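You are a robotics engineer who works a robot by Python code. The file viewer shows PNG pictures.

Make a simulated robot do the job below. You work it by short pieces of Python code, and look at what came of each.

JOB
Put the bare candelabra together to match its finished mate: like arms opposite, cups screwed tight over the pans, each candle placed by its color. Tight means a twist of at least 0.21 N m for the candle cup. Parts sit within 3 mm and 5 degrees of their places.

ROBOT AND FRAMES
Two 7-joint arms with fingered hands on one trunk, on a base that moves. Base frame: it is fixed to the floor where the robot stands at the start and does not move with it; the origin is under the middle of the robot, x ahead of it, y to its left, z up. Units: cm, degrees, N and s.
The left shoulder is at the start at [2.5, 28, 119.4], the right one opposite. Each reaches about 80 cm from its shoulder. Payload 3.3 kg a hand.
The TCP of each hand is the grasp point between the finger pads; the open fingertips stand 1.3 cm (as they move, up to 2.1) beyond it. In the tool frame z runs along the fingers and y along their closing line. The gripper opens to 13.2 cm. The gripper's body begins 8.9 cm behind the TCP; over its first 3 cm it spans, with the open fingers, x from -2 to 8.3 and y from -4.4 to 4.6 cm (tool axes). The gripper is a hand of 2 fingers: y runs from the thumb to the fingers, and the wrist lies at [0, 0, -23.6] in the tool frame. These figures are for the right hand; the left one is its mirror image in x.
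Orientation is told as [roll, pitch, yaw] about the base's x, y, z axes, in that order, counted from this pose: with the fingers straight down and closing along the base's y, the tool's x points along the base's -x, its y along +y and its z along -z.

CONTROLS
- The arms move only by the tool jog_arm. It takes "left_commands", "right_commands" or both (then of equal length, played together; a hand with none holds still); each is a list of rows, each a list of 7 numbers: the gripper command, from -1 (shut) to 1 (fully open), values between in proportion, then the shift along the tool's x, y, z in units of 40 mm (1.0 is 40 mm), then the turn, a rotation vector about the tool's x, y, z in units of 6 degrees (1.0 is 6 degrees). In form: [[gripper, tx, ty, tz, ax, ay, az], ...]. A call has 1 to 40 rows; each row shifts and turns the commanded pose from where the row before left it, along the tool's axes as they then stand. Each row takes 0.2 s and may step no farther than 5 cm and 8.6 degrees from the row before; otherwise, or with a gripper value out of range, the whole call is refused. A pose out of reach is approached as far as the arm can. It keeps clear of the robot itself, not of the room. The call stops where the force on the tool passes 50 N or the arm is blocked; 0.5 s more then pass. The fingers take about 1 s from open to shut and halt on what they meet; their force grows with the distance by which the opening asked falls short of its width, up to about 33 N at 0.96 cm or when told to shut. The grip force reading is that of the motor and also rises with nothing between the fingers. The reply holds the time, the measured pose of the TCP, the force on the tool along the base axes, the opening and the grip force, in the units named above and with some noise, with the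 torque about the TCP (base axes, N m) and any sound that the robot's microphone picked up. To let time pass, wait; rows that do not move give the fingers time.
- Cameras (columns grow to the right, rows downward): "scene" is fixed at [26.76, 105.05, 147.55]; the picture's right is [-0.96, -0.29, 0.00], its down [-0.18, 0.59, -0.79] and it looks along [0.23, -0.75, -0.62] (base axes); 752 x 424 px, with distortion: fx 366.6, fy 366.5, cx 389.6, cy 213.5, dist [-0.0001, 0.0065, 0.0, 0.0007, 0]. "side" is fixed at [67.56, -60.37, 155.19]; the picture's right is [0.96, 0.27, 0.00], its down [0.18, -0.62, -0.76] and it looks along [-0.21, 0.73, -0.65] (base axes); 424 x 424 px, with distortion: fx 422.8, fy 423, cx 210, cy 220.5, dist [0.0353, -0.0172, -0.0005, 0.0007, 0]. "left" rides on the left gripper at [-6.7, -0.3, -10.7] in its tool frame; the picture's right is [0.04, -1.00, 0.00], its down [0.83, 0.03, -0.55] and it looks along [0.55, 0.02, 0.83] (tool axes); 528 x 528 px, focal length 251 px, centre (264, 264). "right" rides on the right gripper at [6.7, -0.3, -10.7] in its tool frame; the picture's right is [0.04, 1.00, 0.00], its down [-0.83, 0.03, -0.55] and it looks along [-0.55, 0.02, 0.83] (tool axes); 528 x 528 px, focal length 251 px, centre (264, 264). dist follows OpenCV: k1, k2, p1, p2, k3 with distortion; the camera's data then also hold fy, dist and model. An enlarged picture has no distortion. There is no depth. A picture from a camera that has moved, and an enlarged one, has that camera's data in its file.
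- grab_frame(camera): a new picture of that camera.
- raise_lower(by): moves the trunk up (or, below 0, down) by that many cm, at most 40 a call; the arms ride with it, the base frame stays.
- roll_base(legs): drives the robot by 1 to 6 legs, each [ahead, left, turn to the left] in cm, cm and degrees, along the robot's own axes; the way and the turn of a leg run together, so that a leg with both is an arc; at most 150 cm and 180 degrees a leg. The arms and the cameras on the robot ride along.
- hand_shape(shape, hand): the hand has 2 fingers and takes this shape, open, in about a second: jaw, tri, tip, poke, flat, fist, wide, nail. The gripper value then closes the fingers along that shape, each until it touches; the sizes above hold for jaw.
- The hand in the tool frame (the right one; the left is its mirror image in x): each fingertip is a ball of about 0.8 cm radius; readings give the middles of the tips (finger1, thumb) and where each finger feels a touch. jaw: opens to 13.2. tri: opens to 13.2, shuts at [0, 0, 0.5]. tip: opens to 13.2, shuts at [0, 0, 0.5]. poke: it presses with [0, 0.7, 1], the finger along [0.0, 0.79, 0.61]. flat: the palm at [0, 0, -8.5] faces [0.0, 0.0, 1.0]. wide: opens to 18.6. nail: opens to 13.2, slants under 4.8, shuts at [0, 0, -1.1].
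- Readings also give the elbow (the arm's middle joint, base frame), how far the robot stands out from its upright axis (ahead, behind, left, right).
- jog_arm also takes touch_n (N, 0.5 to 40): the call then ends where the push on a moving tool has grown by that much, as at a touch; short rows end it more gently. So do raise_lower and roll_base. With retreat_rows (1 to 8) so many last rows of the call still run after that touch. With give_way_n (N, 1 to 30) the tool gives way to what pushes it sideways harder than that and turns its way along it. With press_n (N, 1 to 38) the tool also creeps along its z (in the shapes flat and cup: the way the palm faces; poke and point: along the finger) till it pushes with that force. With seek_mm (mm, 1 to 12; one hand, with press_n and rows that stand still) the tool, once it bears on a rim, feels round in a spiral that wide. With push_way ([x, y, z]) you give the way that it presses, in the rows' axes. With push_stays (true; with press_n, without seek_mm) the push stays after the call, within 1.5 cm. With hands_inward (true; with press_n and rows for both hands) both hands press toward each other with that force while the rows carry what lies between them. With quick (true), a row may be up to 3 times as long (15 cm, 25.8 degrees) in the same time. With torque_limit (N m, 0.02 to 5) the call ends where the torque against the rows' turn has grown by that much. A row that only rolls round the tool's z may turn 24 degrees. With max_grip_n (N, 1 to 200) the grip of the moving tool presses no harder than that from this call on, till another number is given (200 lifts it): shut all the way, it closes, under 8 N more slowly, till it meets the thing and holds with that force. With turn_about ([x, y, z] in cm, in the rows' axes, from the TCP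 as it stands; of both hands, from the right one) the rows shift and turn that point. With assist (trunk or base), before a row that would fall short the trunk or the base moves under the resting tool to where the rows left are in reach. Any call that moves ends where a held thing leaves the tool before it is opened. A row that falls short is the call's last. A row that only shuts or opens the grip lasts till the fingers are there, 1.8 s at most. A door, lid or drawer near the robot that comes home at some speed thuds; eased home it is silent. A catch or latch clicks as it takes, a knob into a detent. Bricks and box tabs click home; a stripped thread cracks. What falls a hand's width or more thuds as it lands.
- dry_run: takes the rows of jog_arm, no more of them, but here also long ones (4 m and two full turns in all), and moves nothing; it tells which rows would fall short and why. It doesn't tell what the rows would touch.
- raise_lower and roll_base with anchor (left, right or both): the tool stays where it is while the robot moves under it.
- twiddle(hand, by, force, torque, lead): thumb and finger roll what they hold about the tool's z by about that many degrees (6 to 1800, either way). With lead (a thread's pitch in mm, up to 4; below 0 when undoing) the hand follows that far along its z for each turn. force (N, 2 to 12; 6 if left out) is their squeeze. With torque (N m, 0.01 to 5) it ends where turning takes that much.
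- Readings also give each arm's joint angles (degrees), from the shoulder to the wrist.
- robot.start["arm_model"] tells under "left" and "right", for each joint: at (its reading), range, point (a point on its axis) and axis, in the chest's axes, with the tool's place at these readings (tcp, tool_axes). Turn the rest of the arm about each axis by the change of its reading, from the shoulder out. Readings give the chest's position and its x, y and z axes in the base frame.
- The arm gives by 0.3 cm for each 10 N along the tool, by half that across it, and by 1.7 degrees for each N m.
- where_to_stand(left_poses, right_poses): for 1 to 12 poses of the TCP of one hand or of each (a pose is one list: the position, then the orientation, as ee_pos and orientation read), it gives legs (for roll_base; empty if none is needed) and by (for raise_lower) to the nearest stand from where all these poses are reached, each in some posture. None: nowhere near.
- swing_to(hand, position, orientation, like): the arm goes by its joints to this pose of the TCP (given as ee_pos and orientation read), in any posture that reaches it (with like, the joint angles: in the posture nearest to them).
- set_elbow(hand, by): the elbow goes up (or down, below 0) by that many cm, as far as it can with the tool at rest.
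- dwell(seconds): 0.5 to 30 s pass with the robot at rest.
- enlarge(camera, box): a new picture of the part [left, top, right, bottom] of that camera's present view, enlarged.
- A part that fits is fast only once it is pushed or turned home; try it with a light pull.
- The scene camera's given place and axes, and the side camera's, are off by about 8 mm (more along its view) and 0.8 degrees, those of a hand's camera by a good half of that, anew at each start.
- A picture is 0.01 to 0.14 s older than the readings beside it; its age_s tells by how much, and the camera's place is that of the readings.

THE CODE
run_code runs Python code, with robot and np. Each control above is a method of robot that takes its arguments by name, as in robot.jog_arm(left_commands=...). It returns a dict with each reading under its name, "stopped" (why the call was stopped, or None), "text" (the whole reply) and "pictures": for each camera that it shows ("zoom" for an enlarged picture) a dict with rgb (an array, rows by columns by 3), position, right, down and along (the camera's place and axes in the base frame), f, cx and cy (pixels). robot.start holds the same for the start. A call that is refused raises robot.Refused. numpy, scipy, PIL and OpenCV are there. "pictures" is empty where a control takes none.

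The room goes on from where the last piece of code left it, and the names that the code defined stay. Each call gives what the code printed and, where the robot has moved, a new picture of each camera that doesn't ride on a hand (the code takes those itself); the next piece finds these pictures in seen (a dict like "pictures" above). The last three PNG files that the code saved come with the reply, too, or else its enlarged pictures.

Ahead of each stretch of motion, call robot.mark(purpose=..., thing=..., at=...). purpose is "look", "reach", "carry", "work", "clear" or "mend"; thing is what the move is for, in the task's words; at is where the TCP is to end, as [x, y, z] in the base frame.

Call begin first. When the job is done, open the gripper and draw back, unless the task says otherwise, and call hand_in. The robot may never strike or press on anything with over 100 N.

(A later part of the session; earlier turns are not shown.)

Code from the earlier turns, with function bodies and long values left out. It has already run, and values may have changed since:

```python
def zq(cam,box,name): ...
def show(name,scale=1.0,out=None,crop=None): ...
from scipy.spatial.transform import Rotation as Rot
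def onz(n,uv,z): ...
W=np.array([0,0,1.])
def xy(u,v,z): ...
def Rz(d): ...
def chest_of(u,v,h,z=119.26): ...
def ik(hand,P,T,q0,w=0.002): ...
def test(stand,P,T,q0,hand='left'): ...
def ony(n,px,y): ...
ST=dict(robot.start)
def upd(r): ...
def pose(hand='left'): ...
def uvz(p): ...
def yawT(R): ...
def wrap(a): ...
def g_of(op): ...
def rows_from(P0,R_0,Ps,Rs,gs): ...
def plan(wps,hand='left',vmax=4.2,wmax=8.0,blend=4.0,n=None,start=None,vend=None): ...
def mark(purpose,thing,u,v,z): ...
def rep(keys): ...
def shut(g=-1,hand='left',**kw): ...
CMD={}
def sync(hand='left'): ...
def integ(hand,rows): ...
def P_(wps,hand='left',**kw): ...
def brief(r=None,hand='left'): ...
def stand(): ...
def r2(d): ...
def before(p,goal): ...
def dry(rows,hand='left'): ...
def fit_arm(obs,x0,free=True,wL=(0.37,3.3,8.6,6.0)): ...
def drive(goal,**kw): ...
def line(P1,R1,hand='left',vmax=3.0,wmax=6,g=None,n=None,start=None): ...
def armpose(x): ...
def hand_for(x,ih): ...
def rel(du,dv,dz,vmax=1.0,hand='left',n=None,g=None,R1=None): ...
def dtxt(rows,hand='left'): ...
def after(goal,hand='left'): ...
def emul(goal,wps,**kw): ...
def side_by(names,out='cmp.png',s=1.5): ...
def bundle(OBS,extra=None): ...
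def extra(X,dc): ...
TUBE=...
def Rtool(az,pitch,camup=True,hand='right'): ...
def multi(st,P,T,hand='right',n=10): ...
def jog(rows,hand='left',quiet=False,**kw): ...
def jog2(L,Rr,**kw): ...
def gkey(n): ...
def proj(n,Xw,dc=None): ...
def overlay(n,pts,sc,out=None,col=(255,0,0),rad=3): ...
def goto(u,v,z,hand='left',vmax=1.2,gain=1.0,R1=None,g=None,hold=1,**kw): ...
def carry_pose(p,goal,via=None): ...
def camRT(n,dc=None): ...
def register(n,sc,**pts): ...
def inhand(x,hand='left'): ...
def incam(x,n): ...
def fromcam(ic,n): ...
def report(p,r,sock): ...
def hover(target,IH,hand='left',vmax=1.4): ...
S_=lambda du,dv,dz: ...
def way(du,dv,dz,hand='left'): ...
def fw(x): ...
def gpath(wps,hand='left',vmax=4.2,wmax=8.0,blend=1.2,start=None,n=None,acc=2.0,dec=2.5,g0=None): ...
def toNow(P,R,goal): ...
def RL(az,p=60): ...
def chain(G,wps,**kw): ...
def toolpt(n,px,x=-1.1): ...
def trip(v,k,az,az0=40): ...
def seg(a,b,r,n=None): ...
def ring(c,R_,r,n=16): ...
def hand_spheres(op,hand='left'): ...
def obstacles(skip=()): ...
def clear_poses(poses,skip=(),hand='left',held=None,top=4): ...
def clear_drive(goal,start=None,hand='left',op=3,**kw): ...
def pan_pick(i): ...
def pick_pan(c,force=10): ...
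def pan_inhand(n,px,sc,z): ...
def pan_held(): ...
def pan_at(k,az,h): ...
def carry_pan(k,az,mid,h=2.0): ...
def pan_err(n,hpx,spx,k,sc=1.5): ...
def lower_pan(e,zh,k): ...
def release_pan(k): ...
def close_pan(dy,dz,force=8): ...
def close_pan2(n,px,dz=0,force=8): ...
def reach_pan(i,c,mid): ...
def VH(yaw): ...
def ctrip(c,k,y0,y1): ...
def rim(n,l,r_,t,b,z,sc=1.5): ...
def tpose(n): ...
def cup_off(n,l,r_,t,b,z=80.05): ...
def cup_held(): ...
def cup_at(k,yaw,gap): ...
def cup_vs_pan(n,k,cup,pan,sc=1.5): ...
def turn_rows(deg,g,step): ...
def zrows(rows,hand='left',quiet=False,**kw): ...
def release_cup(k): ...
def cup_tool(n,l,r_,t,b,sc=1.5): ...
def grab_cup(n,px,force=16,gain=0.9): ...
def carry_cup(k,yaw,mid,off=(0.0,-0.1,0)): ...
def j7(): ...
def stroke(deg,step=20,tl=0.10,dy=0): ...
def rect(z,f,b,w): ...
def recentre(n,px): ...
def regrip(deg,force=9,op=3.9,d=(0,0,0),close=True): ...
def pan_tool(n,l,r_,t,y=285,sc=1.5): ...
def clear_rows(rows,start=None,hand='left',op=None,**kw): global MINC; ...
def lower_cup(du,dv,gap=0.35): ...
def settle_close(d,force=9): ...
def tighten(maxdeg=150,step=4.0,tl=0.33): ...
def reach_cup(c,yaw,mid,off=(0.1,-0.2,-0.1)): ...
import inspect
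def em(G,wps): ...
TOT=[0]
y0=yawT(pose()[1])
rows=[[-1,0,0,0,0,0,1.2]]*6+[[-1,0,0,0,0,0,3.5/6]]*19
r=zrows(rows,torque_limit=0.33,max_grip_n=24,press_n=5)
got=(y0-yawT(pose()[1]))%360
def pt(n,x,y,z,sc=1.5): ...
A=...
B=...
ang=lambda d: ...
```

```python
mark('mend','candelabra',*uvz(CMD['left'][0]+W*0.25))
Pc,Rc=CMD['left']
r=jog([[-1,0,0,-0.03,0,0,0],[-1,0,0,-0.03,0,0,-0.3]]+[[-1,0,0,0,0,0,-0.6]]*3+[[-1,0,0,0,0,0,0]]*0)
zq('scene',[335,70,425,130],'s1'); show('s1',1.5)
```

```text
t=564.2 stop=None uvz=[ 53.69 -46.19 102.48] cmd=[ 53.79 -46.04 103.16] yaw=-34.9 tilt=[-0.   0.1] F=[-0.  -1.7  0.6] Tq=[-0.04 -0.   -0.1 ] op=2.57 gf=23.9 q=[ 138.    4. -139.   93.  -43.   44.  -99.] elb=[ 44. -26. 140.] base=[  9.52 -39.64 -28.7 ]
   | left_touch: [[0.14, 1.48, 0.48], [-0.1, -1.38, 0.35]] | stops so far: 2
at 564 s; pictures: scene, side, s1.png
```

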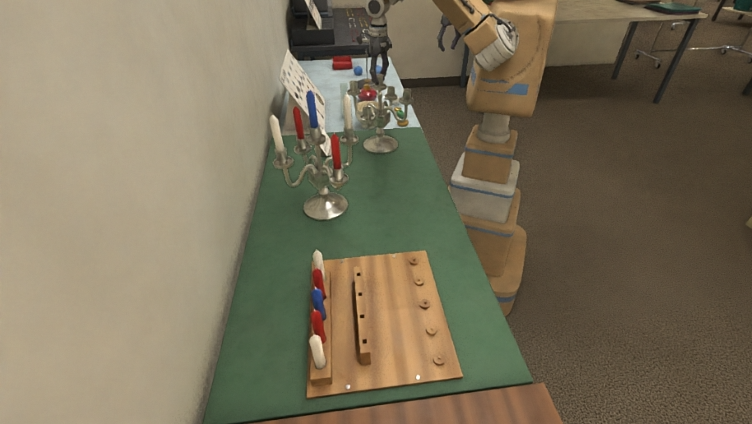

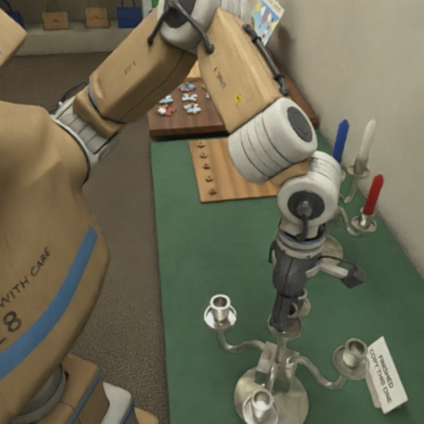

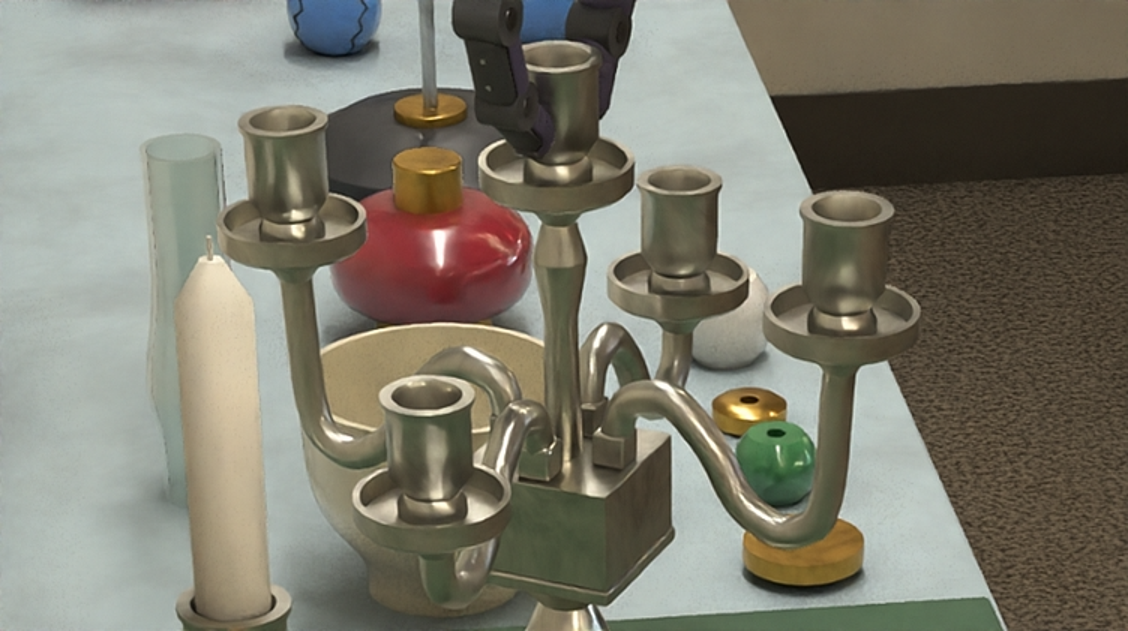

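```python
r=jog([[-1,0,0,-0.04,0,0,0],[-1,0,0,-0.035,0,0,-0.3]]+[[-1,0,0,0,0,0,-0.6]]*4)
zq('scene',[335,70,425,130],'s1'); show('s1',1.5)
```

```text
t=566.6 stop=None uvz=[ 53.62 -46.14 102.64] cmd=[ 53.79 -46.04 103.46] yaw=-19.1 tilt=[0.1 0.2] F=[ 0.2 -1.2 -3.2] Tq=[ 0.01 -0.02 -0.18] op=2.56 gf=24.6 q=[ 133.    8. -128.   91.  -59.   41.  -91.] elb=[ 46. -25. 138.] base=[  9.52 -39.64 -28.7 ]
   | left_touch: [[-0.03, 1.5, 0.48], [0.09, -1.38, 0.41]] | stops so far: 2
at 567 s; pictures: scene, side, s1.png
```

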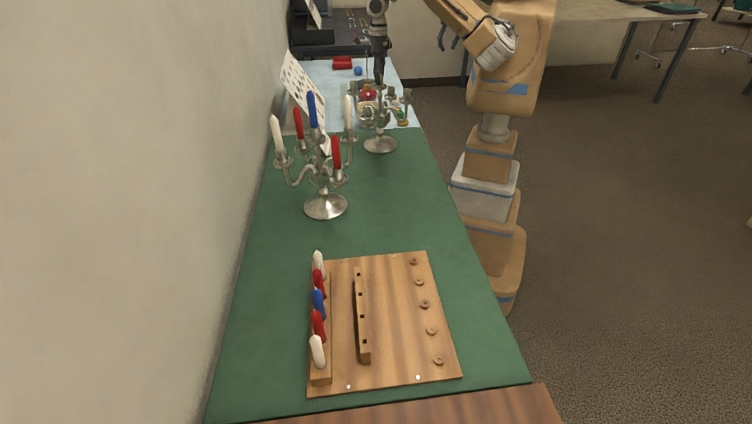

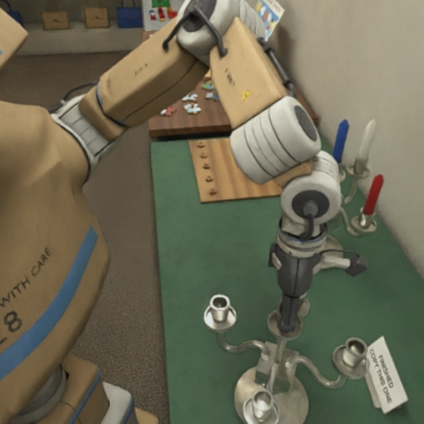

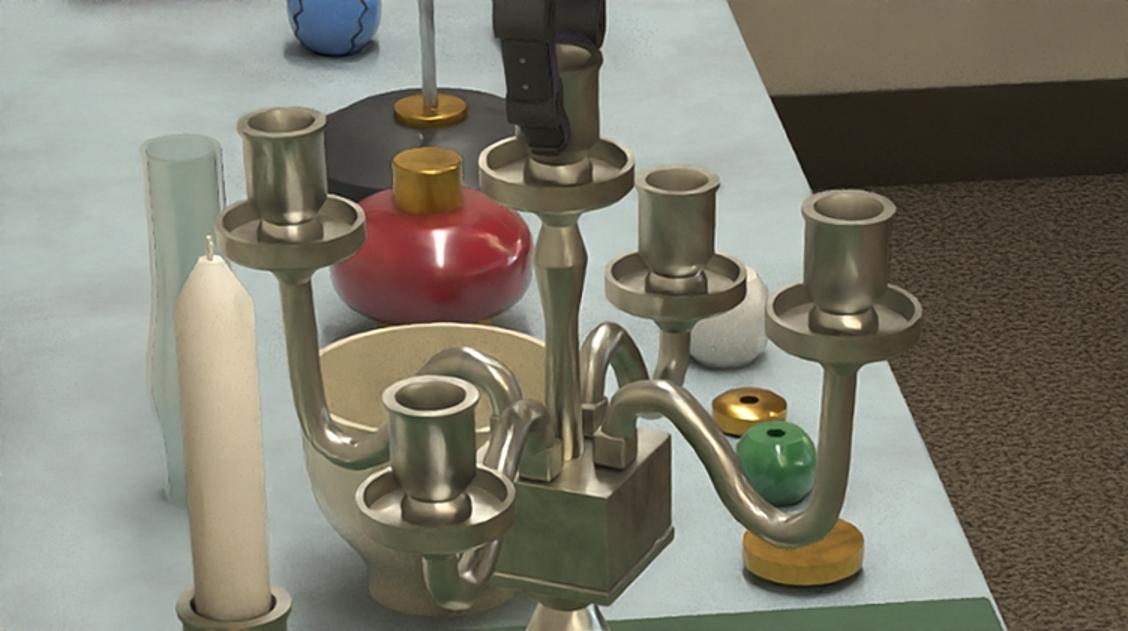

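```python
r=jog([[-1,0,0,-0.025,0,0,0]]*4+[[-1,0,0,0,0,0,0]]*2)
zq('scene',[335,70,425,130],'s1'); show('s1',1.5)
```

```text
t=567.8 stop=None uvz=[ 53.73 -46.09 103.17] cmd=[ 53.79 -46.04 103.86] yaw=-18.8 tilt=[0.1 0.2] F=[ -0.7  -2.6 -13.6] Tq=[ 0.01  0.03 -0.02] op=2.49 gf=23.8 q=[ 133.    8. -127.   90.  -59.   41.  -91.] elb=[ 46. -25. 138.] base=[  9.52 -39.64 -28.7 ]
   | left_mean force: [0.44, -2.52, -13.1] | left_touch: [[-0.01, 1.57, 0.47], [-0.01, -1.4, 0.44]] | right_mean force: [-0.31, -0.09, -0.35] | stops so far: 2
at 568 s; pictures: scene, side, s1.png
```

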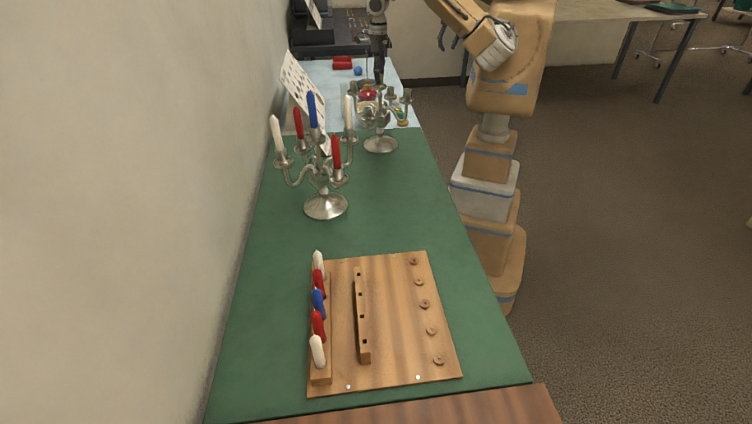

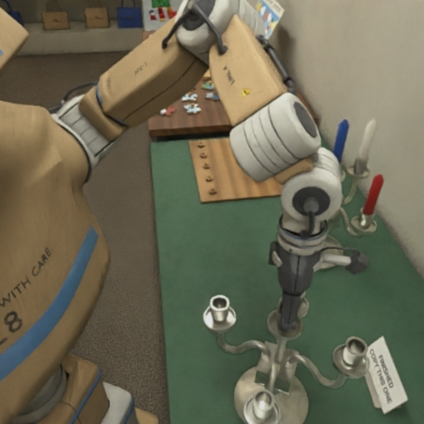

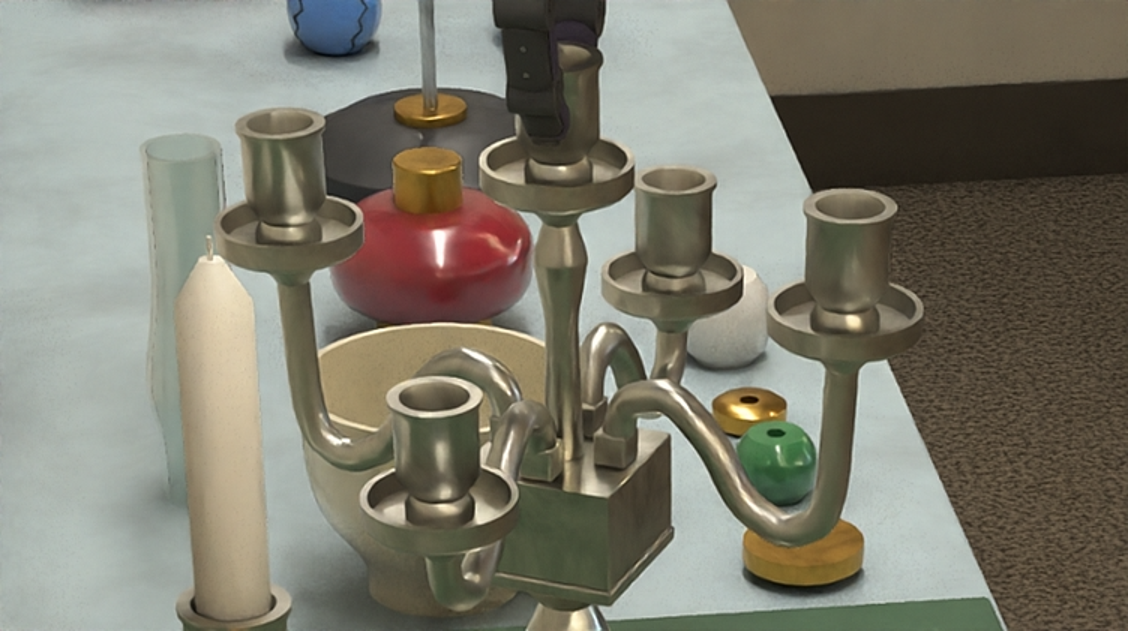

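```python
B={'front':pt('s1',850,204,100.2),'left':pt('s1',434,394,96.0),'back':pt('s1',280,122,100.2),'right':pt('s1',676,178,96.0),'centre':pt('s1',557,56,103.8)}
for k in B: print(k,B[k].round(2))
print(ang(B['back']-B['front']),ang(B['left']-B['right'])-90)
zq('scene',[320,20,440,140],'s2'); show('s2',1.5)
print('rod',pt('s1',430,108,78),'lamp',pt('s1',428,165,86),'bowl',pt('s1',430,610,76),'chimney',pt('s1',190,500,76))
```

```text
front [ 44.3  -41.03 100.2 ]
left [ 58.92 -37.16  96.  ]
back [ 62.98 -51.65 100.2 ]
right [ 48.28 -55.58  96.  ]
centre [ 53.6  -46.42 103.8 ]
-29.605145590428837 -30.00226902627275
rod [  53.13 -115.85   78.  ] lamp [ 55.44 -85.7   86.  ] bowl [ 57.79 -62.1   76.  ] chimney [ 67.3  -74.22  76.  ]
at 568 s; pictures: s2.png
```

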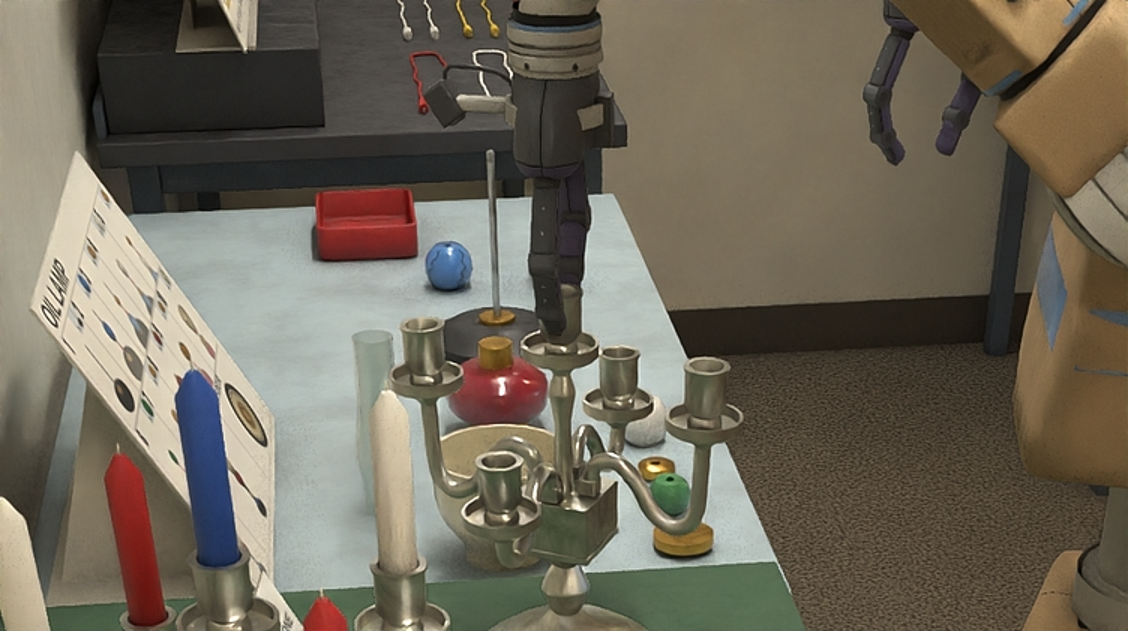

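```python
sync('right')
CEN=np.array([53.6,-46.42]); cupR=np.array([48.28,-55.58]); 
def Rg(az,p=32): return Rtool(az,p,True,'right')
def rpose(th,az0=35,c=None,z=94.6):
    c=cupR if c is None else c
    q=CEN+r2(th)@(c-CEN); R=Rg(az0+th); return xy(q[0],q[1],z)-R[:,2]*0.5,R
gR=g_of(5.6); Pg,Rgg=rpose(0)
w=[(Pg-Rgg[:,2]*9,Rgg,gR),(Pg-Rgg[:,2]*3.5,Rgg,gR,3.2)]
rowsR=gpath(w,hand='right',blend=1.5); print(len(rowsR),dtxt(rowsR,'right'))
w2=w+[(Pg,Rgg,gR,1.5)]+[(*rpose(t),gR) for t in (10,20,30)]
rows2=gpath(w2,hand='right',blend=0.5,vmax=6,wmax=12); print(len(rows2),dtxt(rows2,'right'))
print(uvz(CMD['right'][0]),yawT(CMD['right'][1]),np.degrees(Rot.from_matrix(Rgg@CMD['right'][1].T).magnitude()))
```

```text
16 right hand would fall short: row 11, 12 (row 11: joint 5, 7 at its end (1 is at the shoulder); short by 0.9 cm and 3.0 degrees; another posture of the arm reaches the last pose; with assist the robot looks for a place from which the rows are in reach)
17 right hand would fall short: row 8, 9 (row 8: joint 5, 7 at its end (1 is at the shoulder); short by 2.0 cm and 6.0 degrees; another posture of the arm reaches the last pose; with assist the robot looks for a place from which the rows are in reach)
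[ 19.22 -81.96 102.71] -67.09973819994762 94.21073155674168
at 568 s; pictures: scene, side
```

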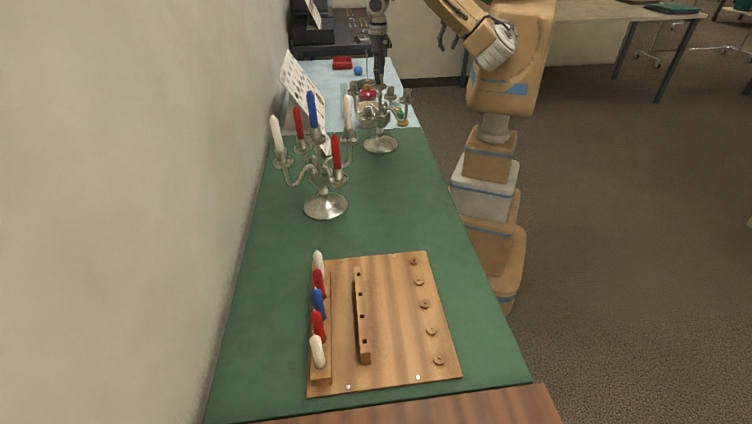

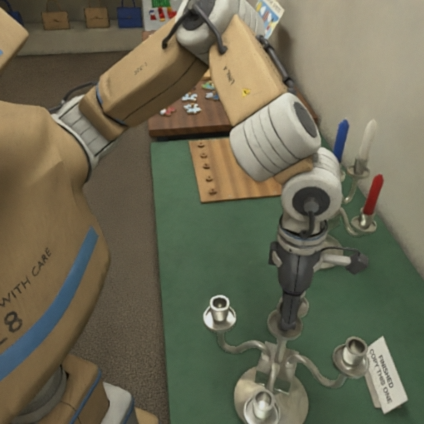

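```python
for up,az0,p in ((False,35,32),(False,40,40),(False,30,45),(True,55,32),(True,60,25)):
    def Rg(az,p=p,up=up): return Rtool(az,p,up,'right')
    Pg,Rgg=rpose(0,az0)
    w=[(Pg-Rgg[:,2]*9,Rgg,gR),(Pg-Rgg[:,2]*3.5,Rgg,gR,3.2)]
    w2=w+[(Pg,Rgg,gR,1.5)]+[(*rpose(t,az0),gR) for t in (10,20,30)]
    rows2=gpath(w2,hand='right',blend=0.5,vmax=6,wmax=12); print(up,az0,p,round(np.degrees(Rot.from_matrix(Rgg@CMD['right'][1].T).magnitude())),len(rows2),dtxt(rows2,'right')[:170])
```

```text
False 35 32 113 19 right hand would fall short: row 4, 5, 6, 7, 8, 9, 10 (row 4: joint 3, 4 at its end (1 is at the shoulder); short by 1.4 cm and 5.0 degrees; another posture of the arm re
False 40 40 115 19 every row is in reach
False 30 45 104 18 every row is in reach
True 55 32 80 16 every row is in reach
True 60 25 82 16 right hand would fall short: row 15, 16 (row 15: the arm is stretched; short by 0.4 cm and 2.0 degrees; the last pose is in reach with the trunk moved by -10.0 cm; with a
at 568 s; pictures: scene, side
```

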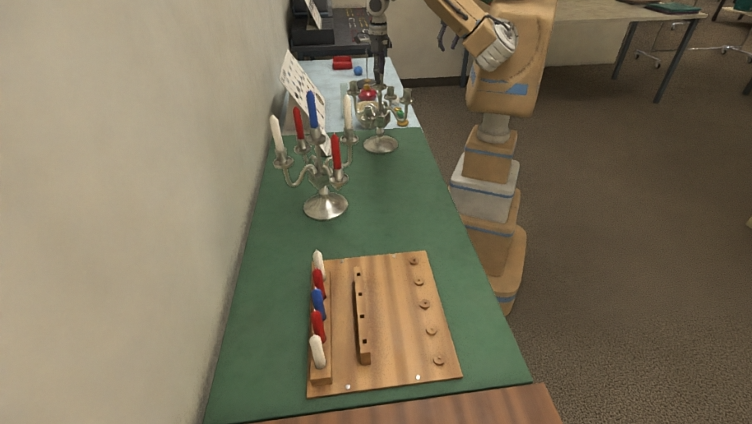

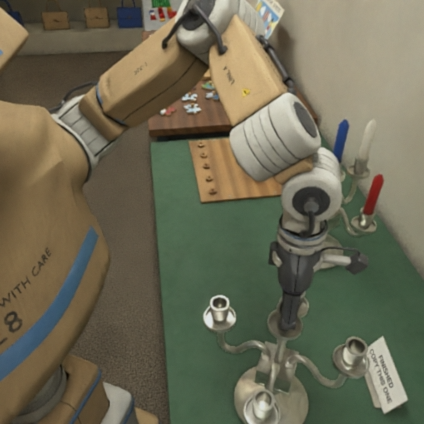

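```python
def Rg(az,p=33): return Rtool(az,p,True,'right')
AZ0=53
Pg,Rgg=rpose(0,AZ0)
w=[(Pg-Rgg[:,2]*10+W*1.0,Rgg,gR),(Pg-Rgg[:,2]*3.5,Rgg,gR,3.2),(Pg,Rgg,gR,1.6)]
rowsR=gpath(w,hand='right',blend=1.5)+[[gR,0,0,0,0,0,0]]; t=dtxt(rowsR,'right'); print(len(rowsR),t)
print(dtxt(gpath(w+[(*rpose(t_,AZ0),gR) for t_ in (10,20,30)],hand='right',blend=0.5,vmax=6,wmax=12),'right'))
if t.startswith('every'):
    mark('mend','candelabra arm',*uvz(Pg)); r=jog(rowsR,'right'); brief(None,'left')
    zq('right',[170,150,370,350],'r1'); show('r1',1.5)
```

```text
18 every row is in reach
every row is in reach
t=571.5 stop=None uvz=[ 48.   -55.83  95.  ] cmd=[ 48.03 -55.91  94.87] yaw=-126.9 tilt=[ 45.3 -34.2] F=[ 0.   0.3 -1.3] Tq=[-0.01 -0.01 -0.01] op=5.58 gf=0.0 q=[  87.   27. -104.  101.  -20.    3.  170.] elb=[ 17. -88. 117.] base=[  9.52 -39.64 -28.7 ]
   | left_touch: [[-0.03, 1.41, 0.52], [-0.03, -1.51, 0.38]] | stops so far: 2
t=571.5 stop=None uvz=[ 53.67 -46.05 103.26] cmd=[ 53.79 -46.04 103.86] yaw=-18.8 tilt=[-0.1  0.1] F=[-2.7 -1.4 -6.7] Tq=[ 0.01 -0.02 -0.03] op=2.49 gf=24.5 q=[ 133.    8. -127.   90.  -59.   41.  -90.] elb=[ 46. -25. 138.] base=[  9.52 -39.64 -28.7 ]
at 572 s; pictures: scene, side, r1.png
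```

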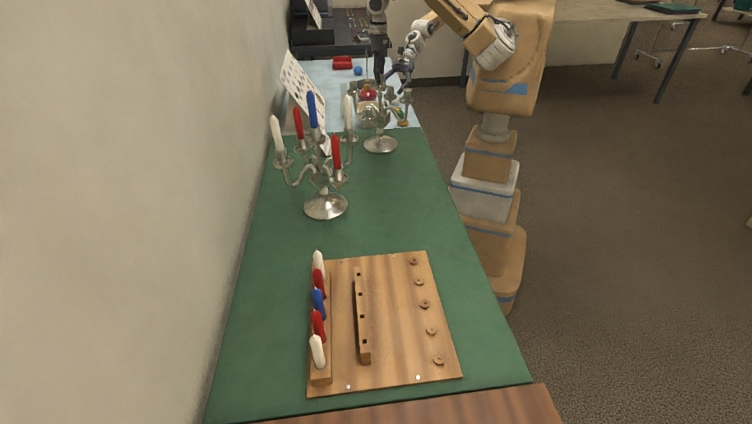

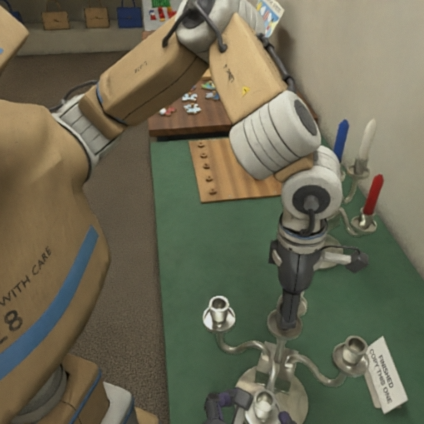

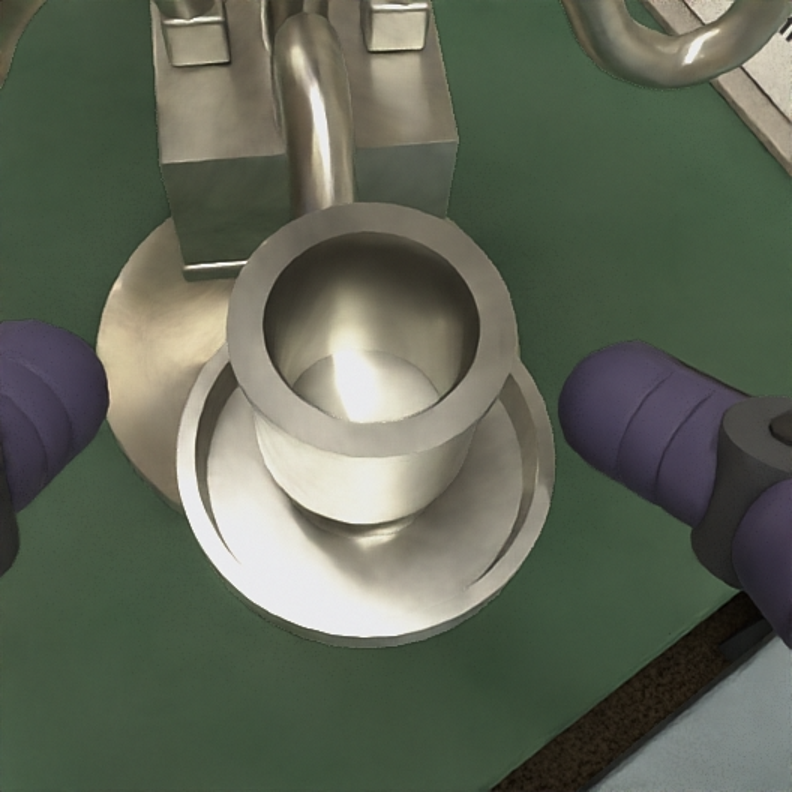

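```python
c=onz('r1',np.array([372,329])/1.5,96.0); l=onz('r1',np.array([227,325])/1.5,96.0); rr=onz('r1',np.array([518,335])/1.5,96.0)
print(uvz(c),np.linalg.norm(l-rr))
Pm,Rm=pose('right'); tips=np.array(ST['right_fingertips']); print(tips)
for tp in tips: print(np.array(proj('r1',Pm+Rm@tp))*1.5)
print('tip middle',uvz(Pm+Rm@tips.mean(0)))
```

```text
[ 48.91 -55.38  96.  ] 3.250092677899107
[[-0.02  3.51  0.47]
 [ 0.   -3.64  0.4 ]]
[618.37 427.14]
[ 26.8  410.23]
tip middle [ 48.16 -55.51  94.75]
at 572 s; pictures: none, as the robot has not moved
```

```python
c=uvz(onz('r1',np.array([362,351])/1.5,96.0)); tm=uvz(Pm+Rm@tips.mean(0)); d=np.r_[c[:2]-tm[:2],-0.15]; print(c,d)
P,R=CMD['right']; Rr_=rows_from(P,R,[P+xy(*d)*0.6,P+xy(*d)],[R,R],[g_of(4.6),g_of(3.7)])
L_=[[-1,0,0,0.03,0,0,0]]*2
r=jog2(L_,Rr_)
r=shut(-1,'right',max_grip_n=8); brief(None,'left')
zq('right',[170,150,370,350],'r1'); show('r1',1.5)
```

```text
[ 48.65 -55.54  96.  ] [ 0.49 -0.03 -0.15]
t=572.4 stop=None uvz=[ 53.86 -46.19 103.18] cmd=[ 53.79 -46.04 103.62] yaw=-18.8 tilt=[-0.1  0.1] F=[-1.  -0.4 -0.3] Tq=[ 0.02  0.02 -0.04] op=2.5 gf=23.9 q=[ 133.    8. -127.   90.  -59.   41.  -90.] elb=[ 46. -25. 138.] base=[  9.52 -39.64 -28.7 ]
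   | left_touch: [[-0.03, 1.5, 0.56], [0.07, -1.34, 0.42]] | stops so far: 2
t=572.4 stop=None uvz=[ 48.41 -55.82  94.79] cmd=[ 48.51 -55.95  94.72] yaw=-126.9 tilt=[ 45.3 -34.2] F=[0.  0.5 0.3] Tq=[ 0.    0.03 -0.01] op=4.1 gf=3.4 q=[  87.   27. -103.  100.  -19.    4.  169.] elb=[ 17. -88. 117.] base=[  9.52 -39.64 -28.7 ]
t=573.3 stop=None uvz=[ 48.41 -55.84  94.79] cmd=[ 48.51 -55.95  94.72] yaw=-126.9 tilt=[ 45.3 -34.2] F=[ 0.5 -0.4  0.4] Tq=[-0.02  0.04 -0.02] op=2.62 gf=8.0 q=[  87.   27. -103.  100.  -19.    4.  169.] elb=[ 17. -88. 118.] base=[  9.52 -39.64 -28.7 ]
   | left_mean force: [-0.84, -0.26, -0.08] | left_touch: [[-0.01, 1.54, 0.52], [0.02, -1.39, 0.39]] | right_mean force: [-0.01, -0.34, 0.42] | right_touch: [[-0.04, 1.4, 0.53], [0.0, -1.42, 0.58]] | stops so far: 2
t=573.3 stop=None uvz=[ 53.87 -46.18 103.18] cmd=[ 53.79 -46.04 103.62] yaw=-18.8 tilt=[-0.1  0.1] F=[-0.8 -0.2  0.5] Tq=[ 0.04 -0.02 -0.06] op=2.5 gf=23.9 q=[ 133.    8. -127.   90.  -59.   41.  -90.] elb=[ 46. -25. 138.] base=[  9.52 -39.64 -28.7 ]
at 573 s; pictures: scene, side, r1.png
```

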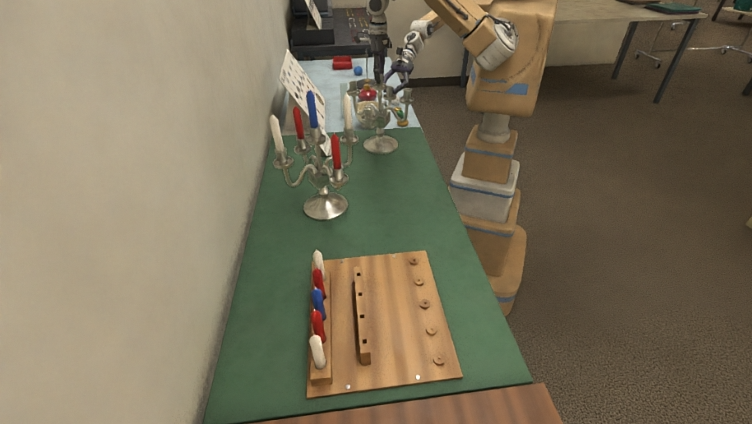

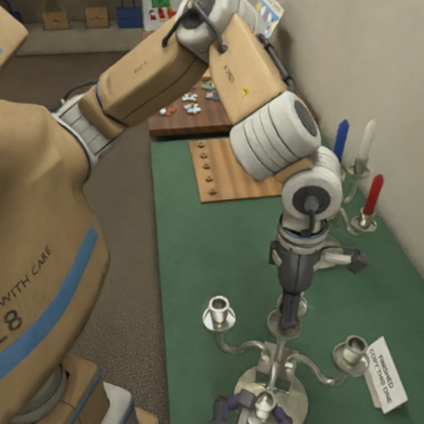

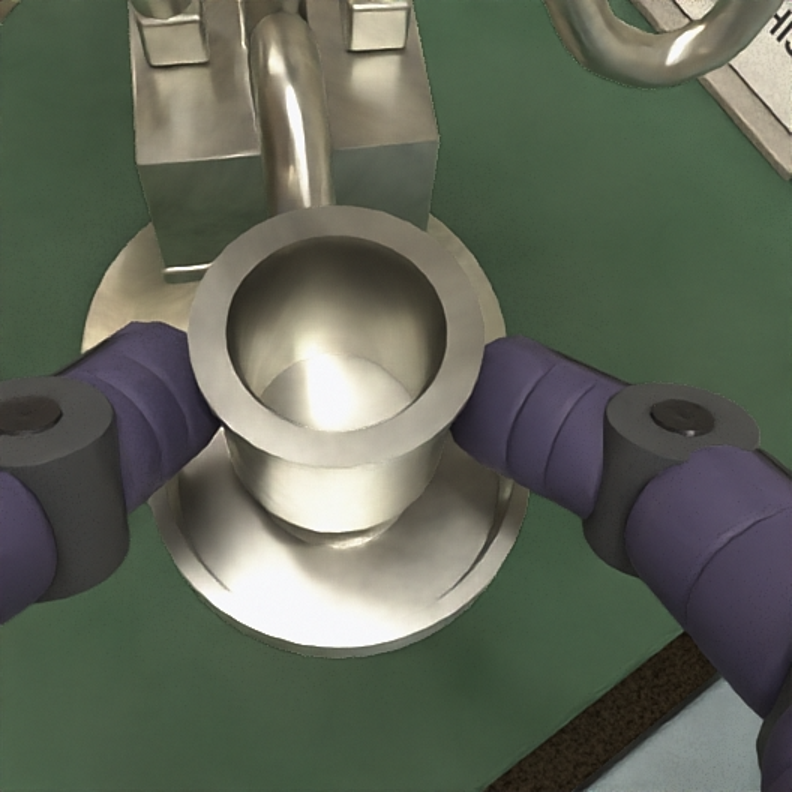

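```python
P,R=CMD['right']; tip=uvz(P+R[:,2]*0.5); cen=xy(tip[0]+10.6*np.cos(np.radians(60)),tip[1]+10.6*np.sin(np.radians(60)),0)
wts=np.array([.4,.8,1,1,1,1,1,1,.8,.4]); ths=np.cumsum(wts)/wts.sum()*30.3
Ps=[cen+Rz(t)@(P-cen) for t in ths]; Rs=[Rz(t)@R for t in ths]
Rr_=rows_from(P,R,Ps,Rs,[-1]*len(Ps)); L_=[[-1,0,0,0,0,0,-float(a)] for a in wts/wts.sum()*20/6]
t=robot.dry_run(left_commands=L_,right_commands=Rr_)['text']; print(t[:200])
if t.startswith('every'):
    mark('mend','candelabra',*uvz(Ps[-1])); r=jog2(L_+[[-1,0,0,0,0,0,0]],Rr_+[[-1,0,0,0,0,0,0]])
zq('scene',[335,70,425,130],'s1'); show('s1',1.5)
```

```text
every row is in reach
left fingertips at the last pose, as now bent (base frame): [[67.1, -18.4, 102.5], [68.8, -21.9, 102.6]]
right fingertips at the last pose, as now bent (base frame): [[74.7, -29.
t=575.9 stop=None uvz=[ 53.99 -46.12 103.19] cmd=[ 53.79 -46.04 103.62] yaw=1.9 tilt=[-0.1  0.1] F=[ 2.  -2.9  0.1] Tq=[0.01 0.01 0.21] op=2.5 gf=23.7 q=[ 132.    9. -124.   89.  -64.   40.  -72.] elb=[ 46. -25. 137.] base=[  9.52 -39.64 -28.7 ]
   | left_touch: [[0.03, 1.41, 0.51], [0.0, -1.49, 0.44]] | right_touch: [[0.01, 1.17, 0.41], [0.0, -1.73, 0.53]] | stops so far: 2
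t=575.9 stop=None uvz=[ 54.34 -57.28  94.71] cmd=[ 54.07 -57.45  94.72] yaw=-96.3 tilt=[56.9 -6.1] F=[-3.2  1.5  3.4] Tq=[ 0.04 -0.03 -0.01] op=2.57 gf=8.0 q=[  85.  -10. -122.   19.  -17.   78.  152.] elb=[ 26. -72. 115.] base=[  9.52 -39.64 -28.7 ]
at 576 s; pictures: scene, side, s1.png
```

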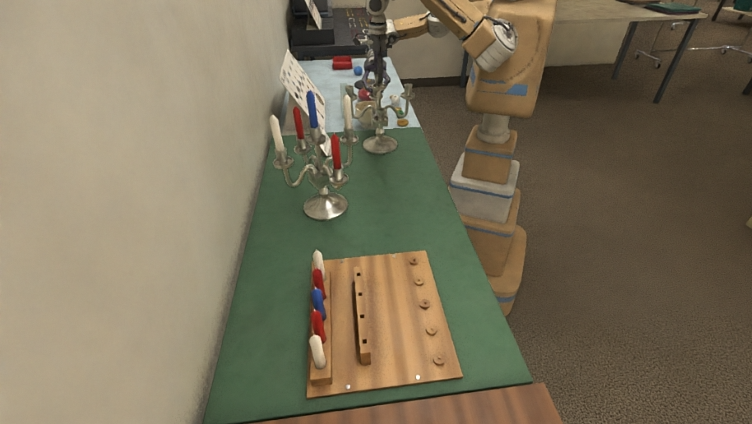

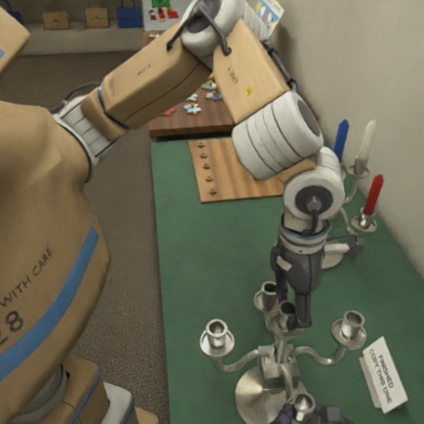

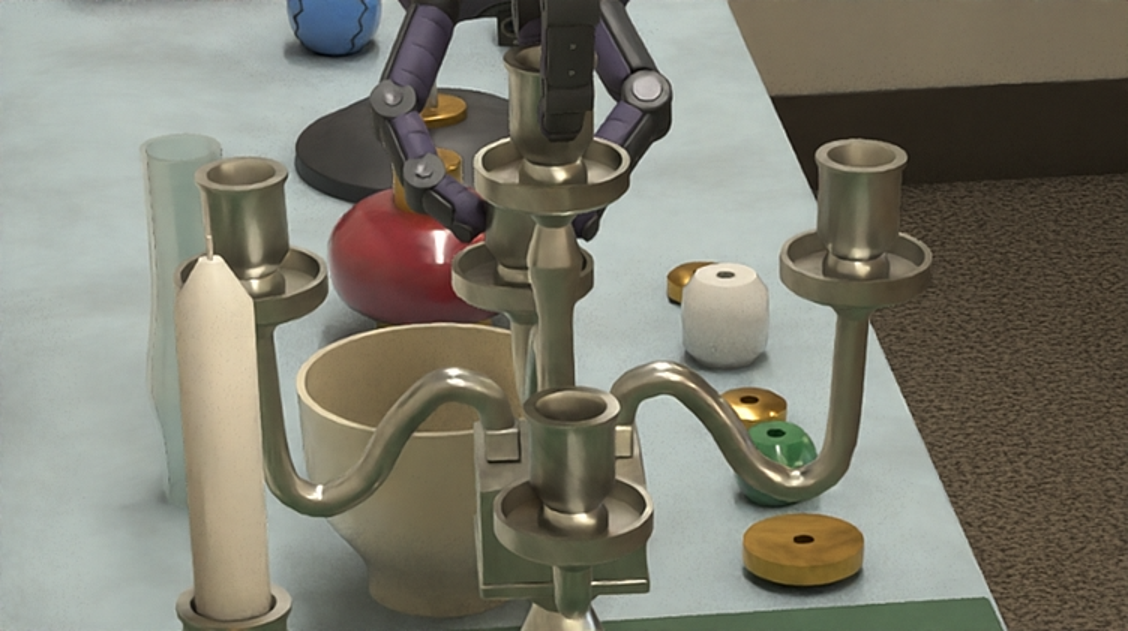

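```python
mark('work','candle cup',*uvz(pose()[0]))
rows=[[-1,0,0,0,0,0,0.5]]*15; print(dtxt(rows))
r=zrows(rows,torque_limit=0.13); brief(None,'right')
zq('scene',[335,70,425,130],'s1'); show('s1',1.5)
```

```text
every row is in reach
turned 42.3
t=580.2 stop=None uvz=[ 53.74 -45.65 103.18] cmd=[ 53.79 -46.04 103.62] yaw=-43.4 tilt=[0.2 0.4] F=[-5.2  7.5  2.1] Tq=[ 0.03 -0.01  0.17] op=2.27 gf=23.9 q=[ 134.    8. -129.   91.  -58.   42. -114.] elb=[ 46. -25. 139.] base=[  9.52 -39.64 -28.7 ]
   | left_touch: [[-0.28, 1.16, 0.38], [-0.23, -1.08, 0.34]] | right_touch: [[0.05, 1.35, 0.51], [0.05, -1.44, 0.42]] | stops so far: 2
t=580.2 stop=None uvz=[ 54.32 -57.43  94.79] cmd=[ 54.07 -57.45  94.72] yaw=-96.7 tilt=[56.6 -6.7] F=[ 0.1 -1.   1.2] Tq=[ 0.03 -0.   -0.06] op=2.62 gf=7.5 q=[  85.  -10. -122.   18.  -16.   78.  153.] elb=[ 26. -72. 115.] base=[  9.52 -39.64 -28.7 ]
at 580 s; pictures: scene, side, s1.png
```

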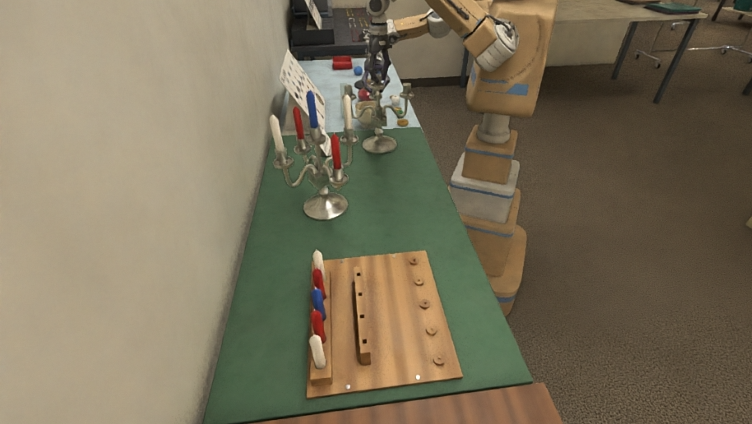

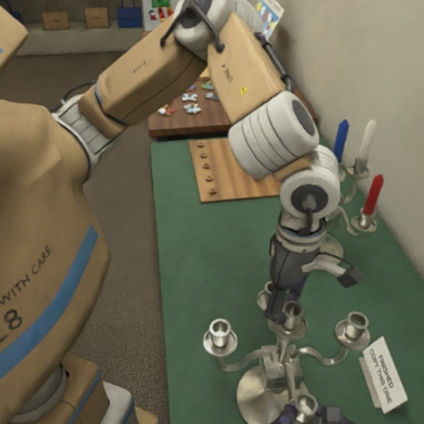

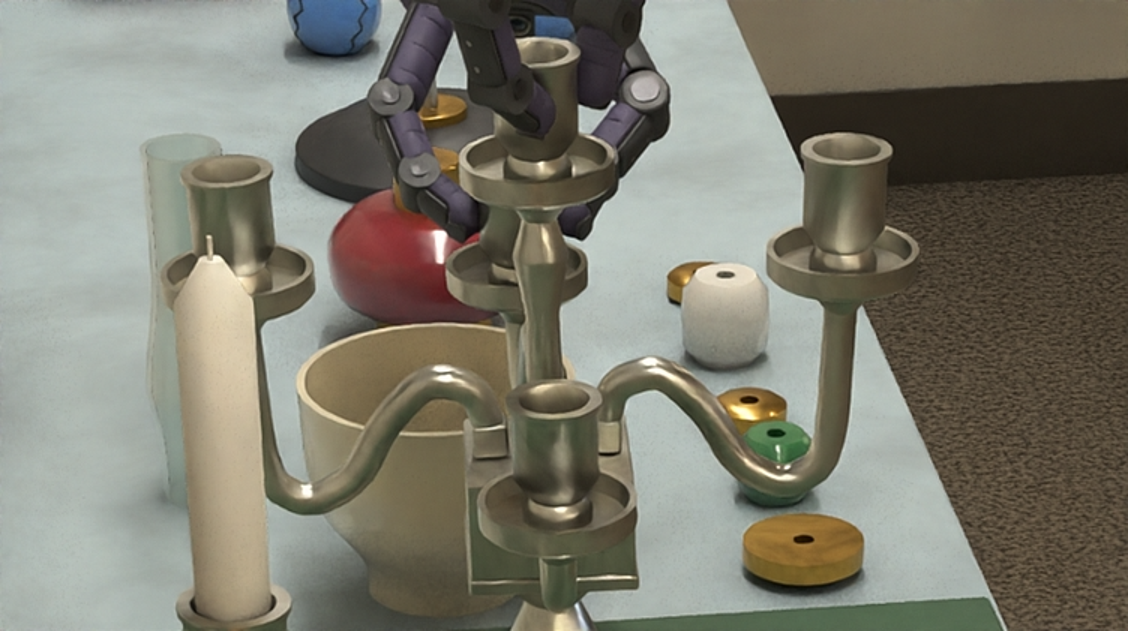

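```python
zq('left',[170,150,370,350],'l1'); show('l1',1.5)
zq('scene',[350,120,410,160],'s2'); show('s2',1.5)
zq('side',[190,270,400,424],'d2'); show('d2',1.5)
```

```text
at 580 s; pictures: l1.png, s2.png, d2.png
```

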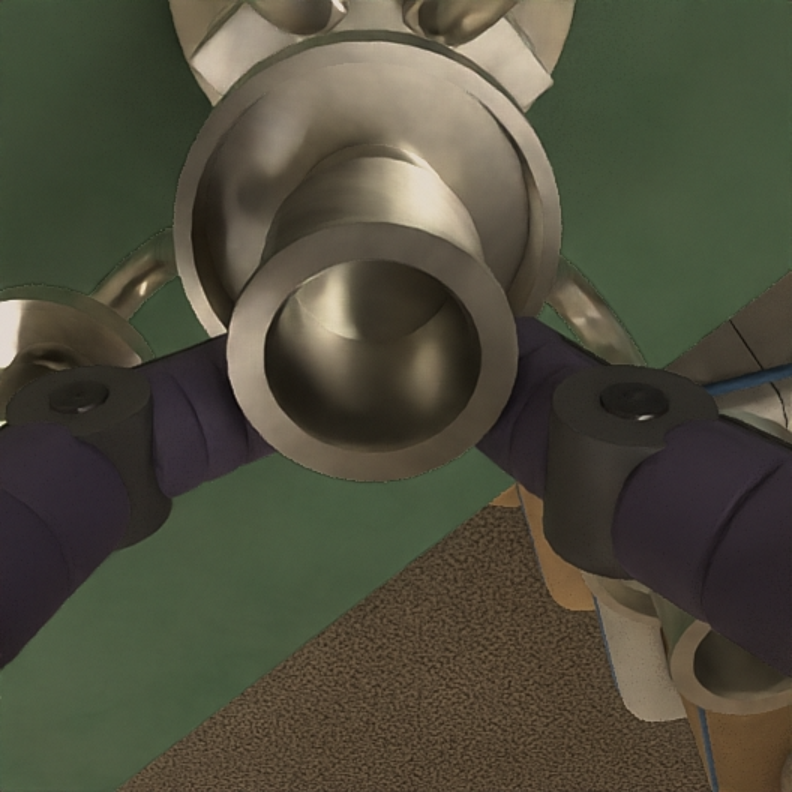

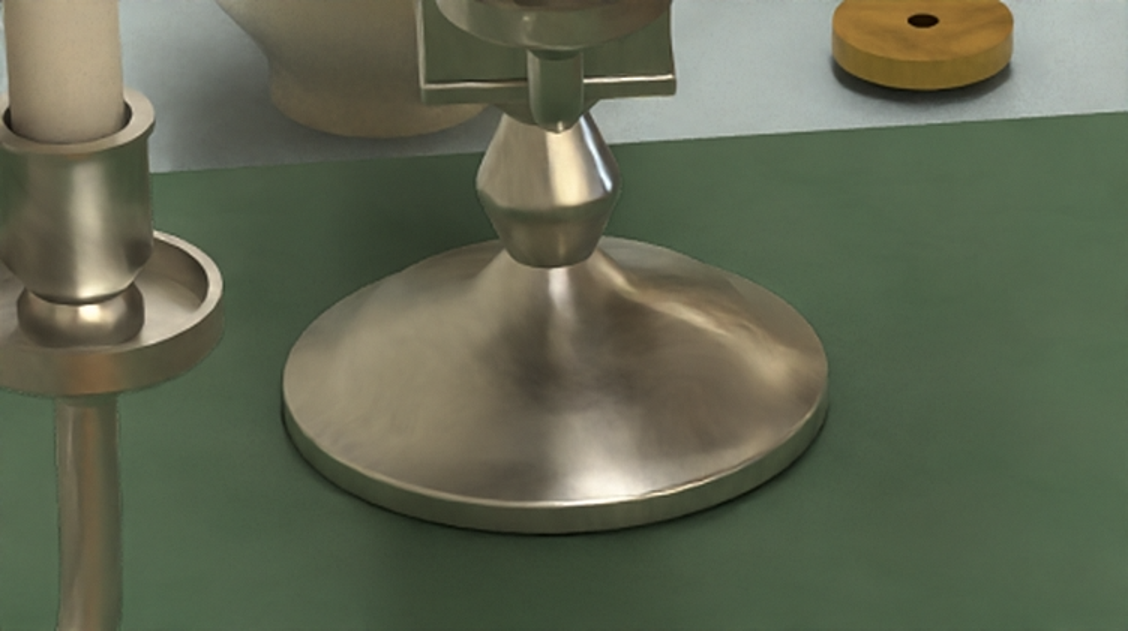

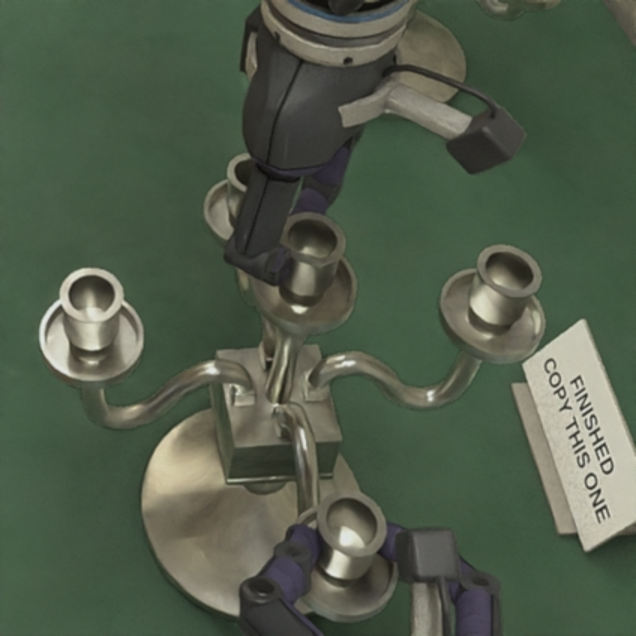

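```python
mark('mend','candle cup',*uvz(pose()[0]))
r=jog([[g_of(o),0,0,0,0,0,0] for o in (1.7,2.05,2.4,2.75,3.1,3.9)]); brief(None,'right')
zq('left',[170,150,370,350],'l1'); show('l1',1.5)
zq('scene',[335,70,425,130],'s1'); show('s1',1.5)
```

```text
t=583.4 stop=None uvz=[ 53.64 -45.91 102.85] cmd=[ 53.79 -46.04 103.62] yaw=-43.5 tilt=[0.1 0.4] F=[-0.4 -0.5  0.1] Tq=[0.04 0.   0.01] op=4.04 gf=0.0 q=[ 134.    8. -128.   92.  -58.   41. -114.] elb=[ 46. -25. 139.] base=[  9.52 -39.64 -28.7 ]
   | left_mean force: [-2.55, 1.07, 0.12] | right_mean force: [-1.73, 0.42, 2.66] | right_touch: [[0.0, 1.37, 0.47], [0.04, -1.54, 0.52]] | stops so far: 2
t=583.4 stop=None uvz=[ 54.37 -57.39  94.78] cmd=[ 54.07 -57.45  94.72] yaw=-96.5 tilt=[56.8 -6.5] F=[-1.4  1.6  3.3] Tq=[ 0.02 -0.01 -0.03] op=2.51 gf=7.9 q=[  85.  -10. -122.   18.  -16.   78.  153.] elb=[ 27. -72. 115.] base=[  9.52 -39.64 -28.7 ]
at 583 s; pictures: scene, side, l1.png, s1.png
```

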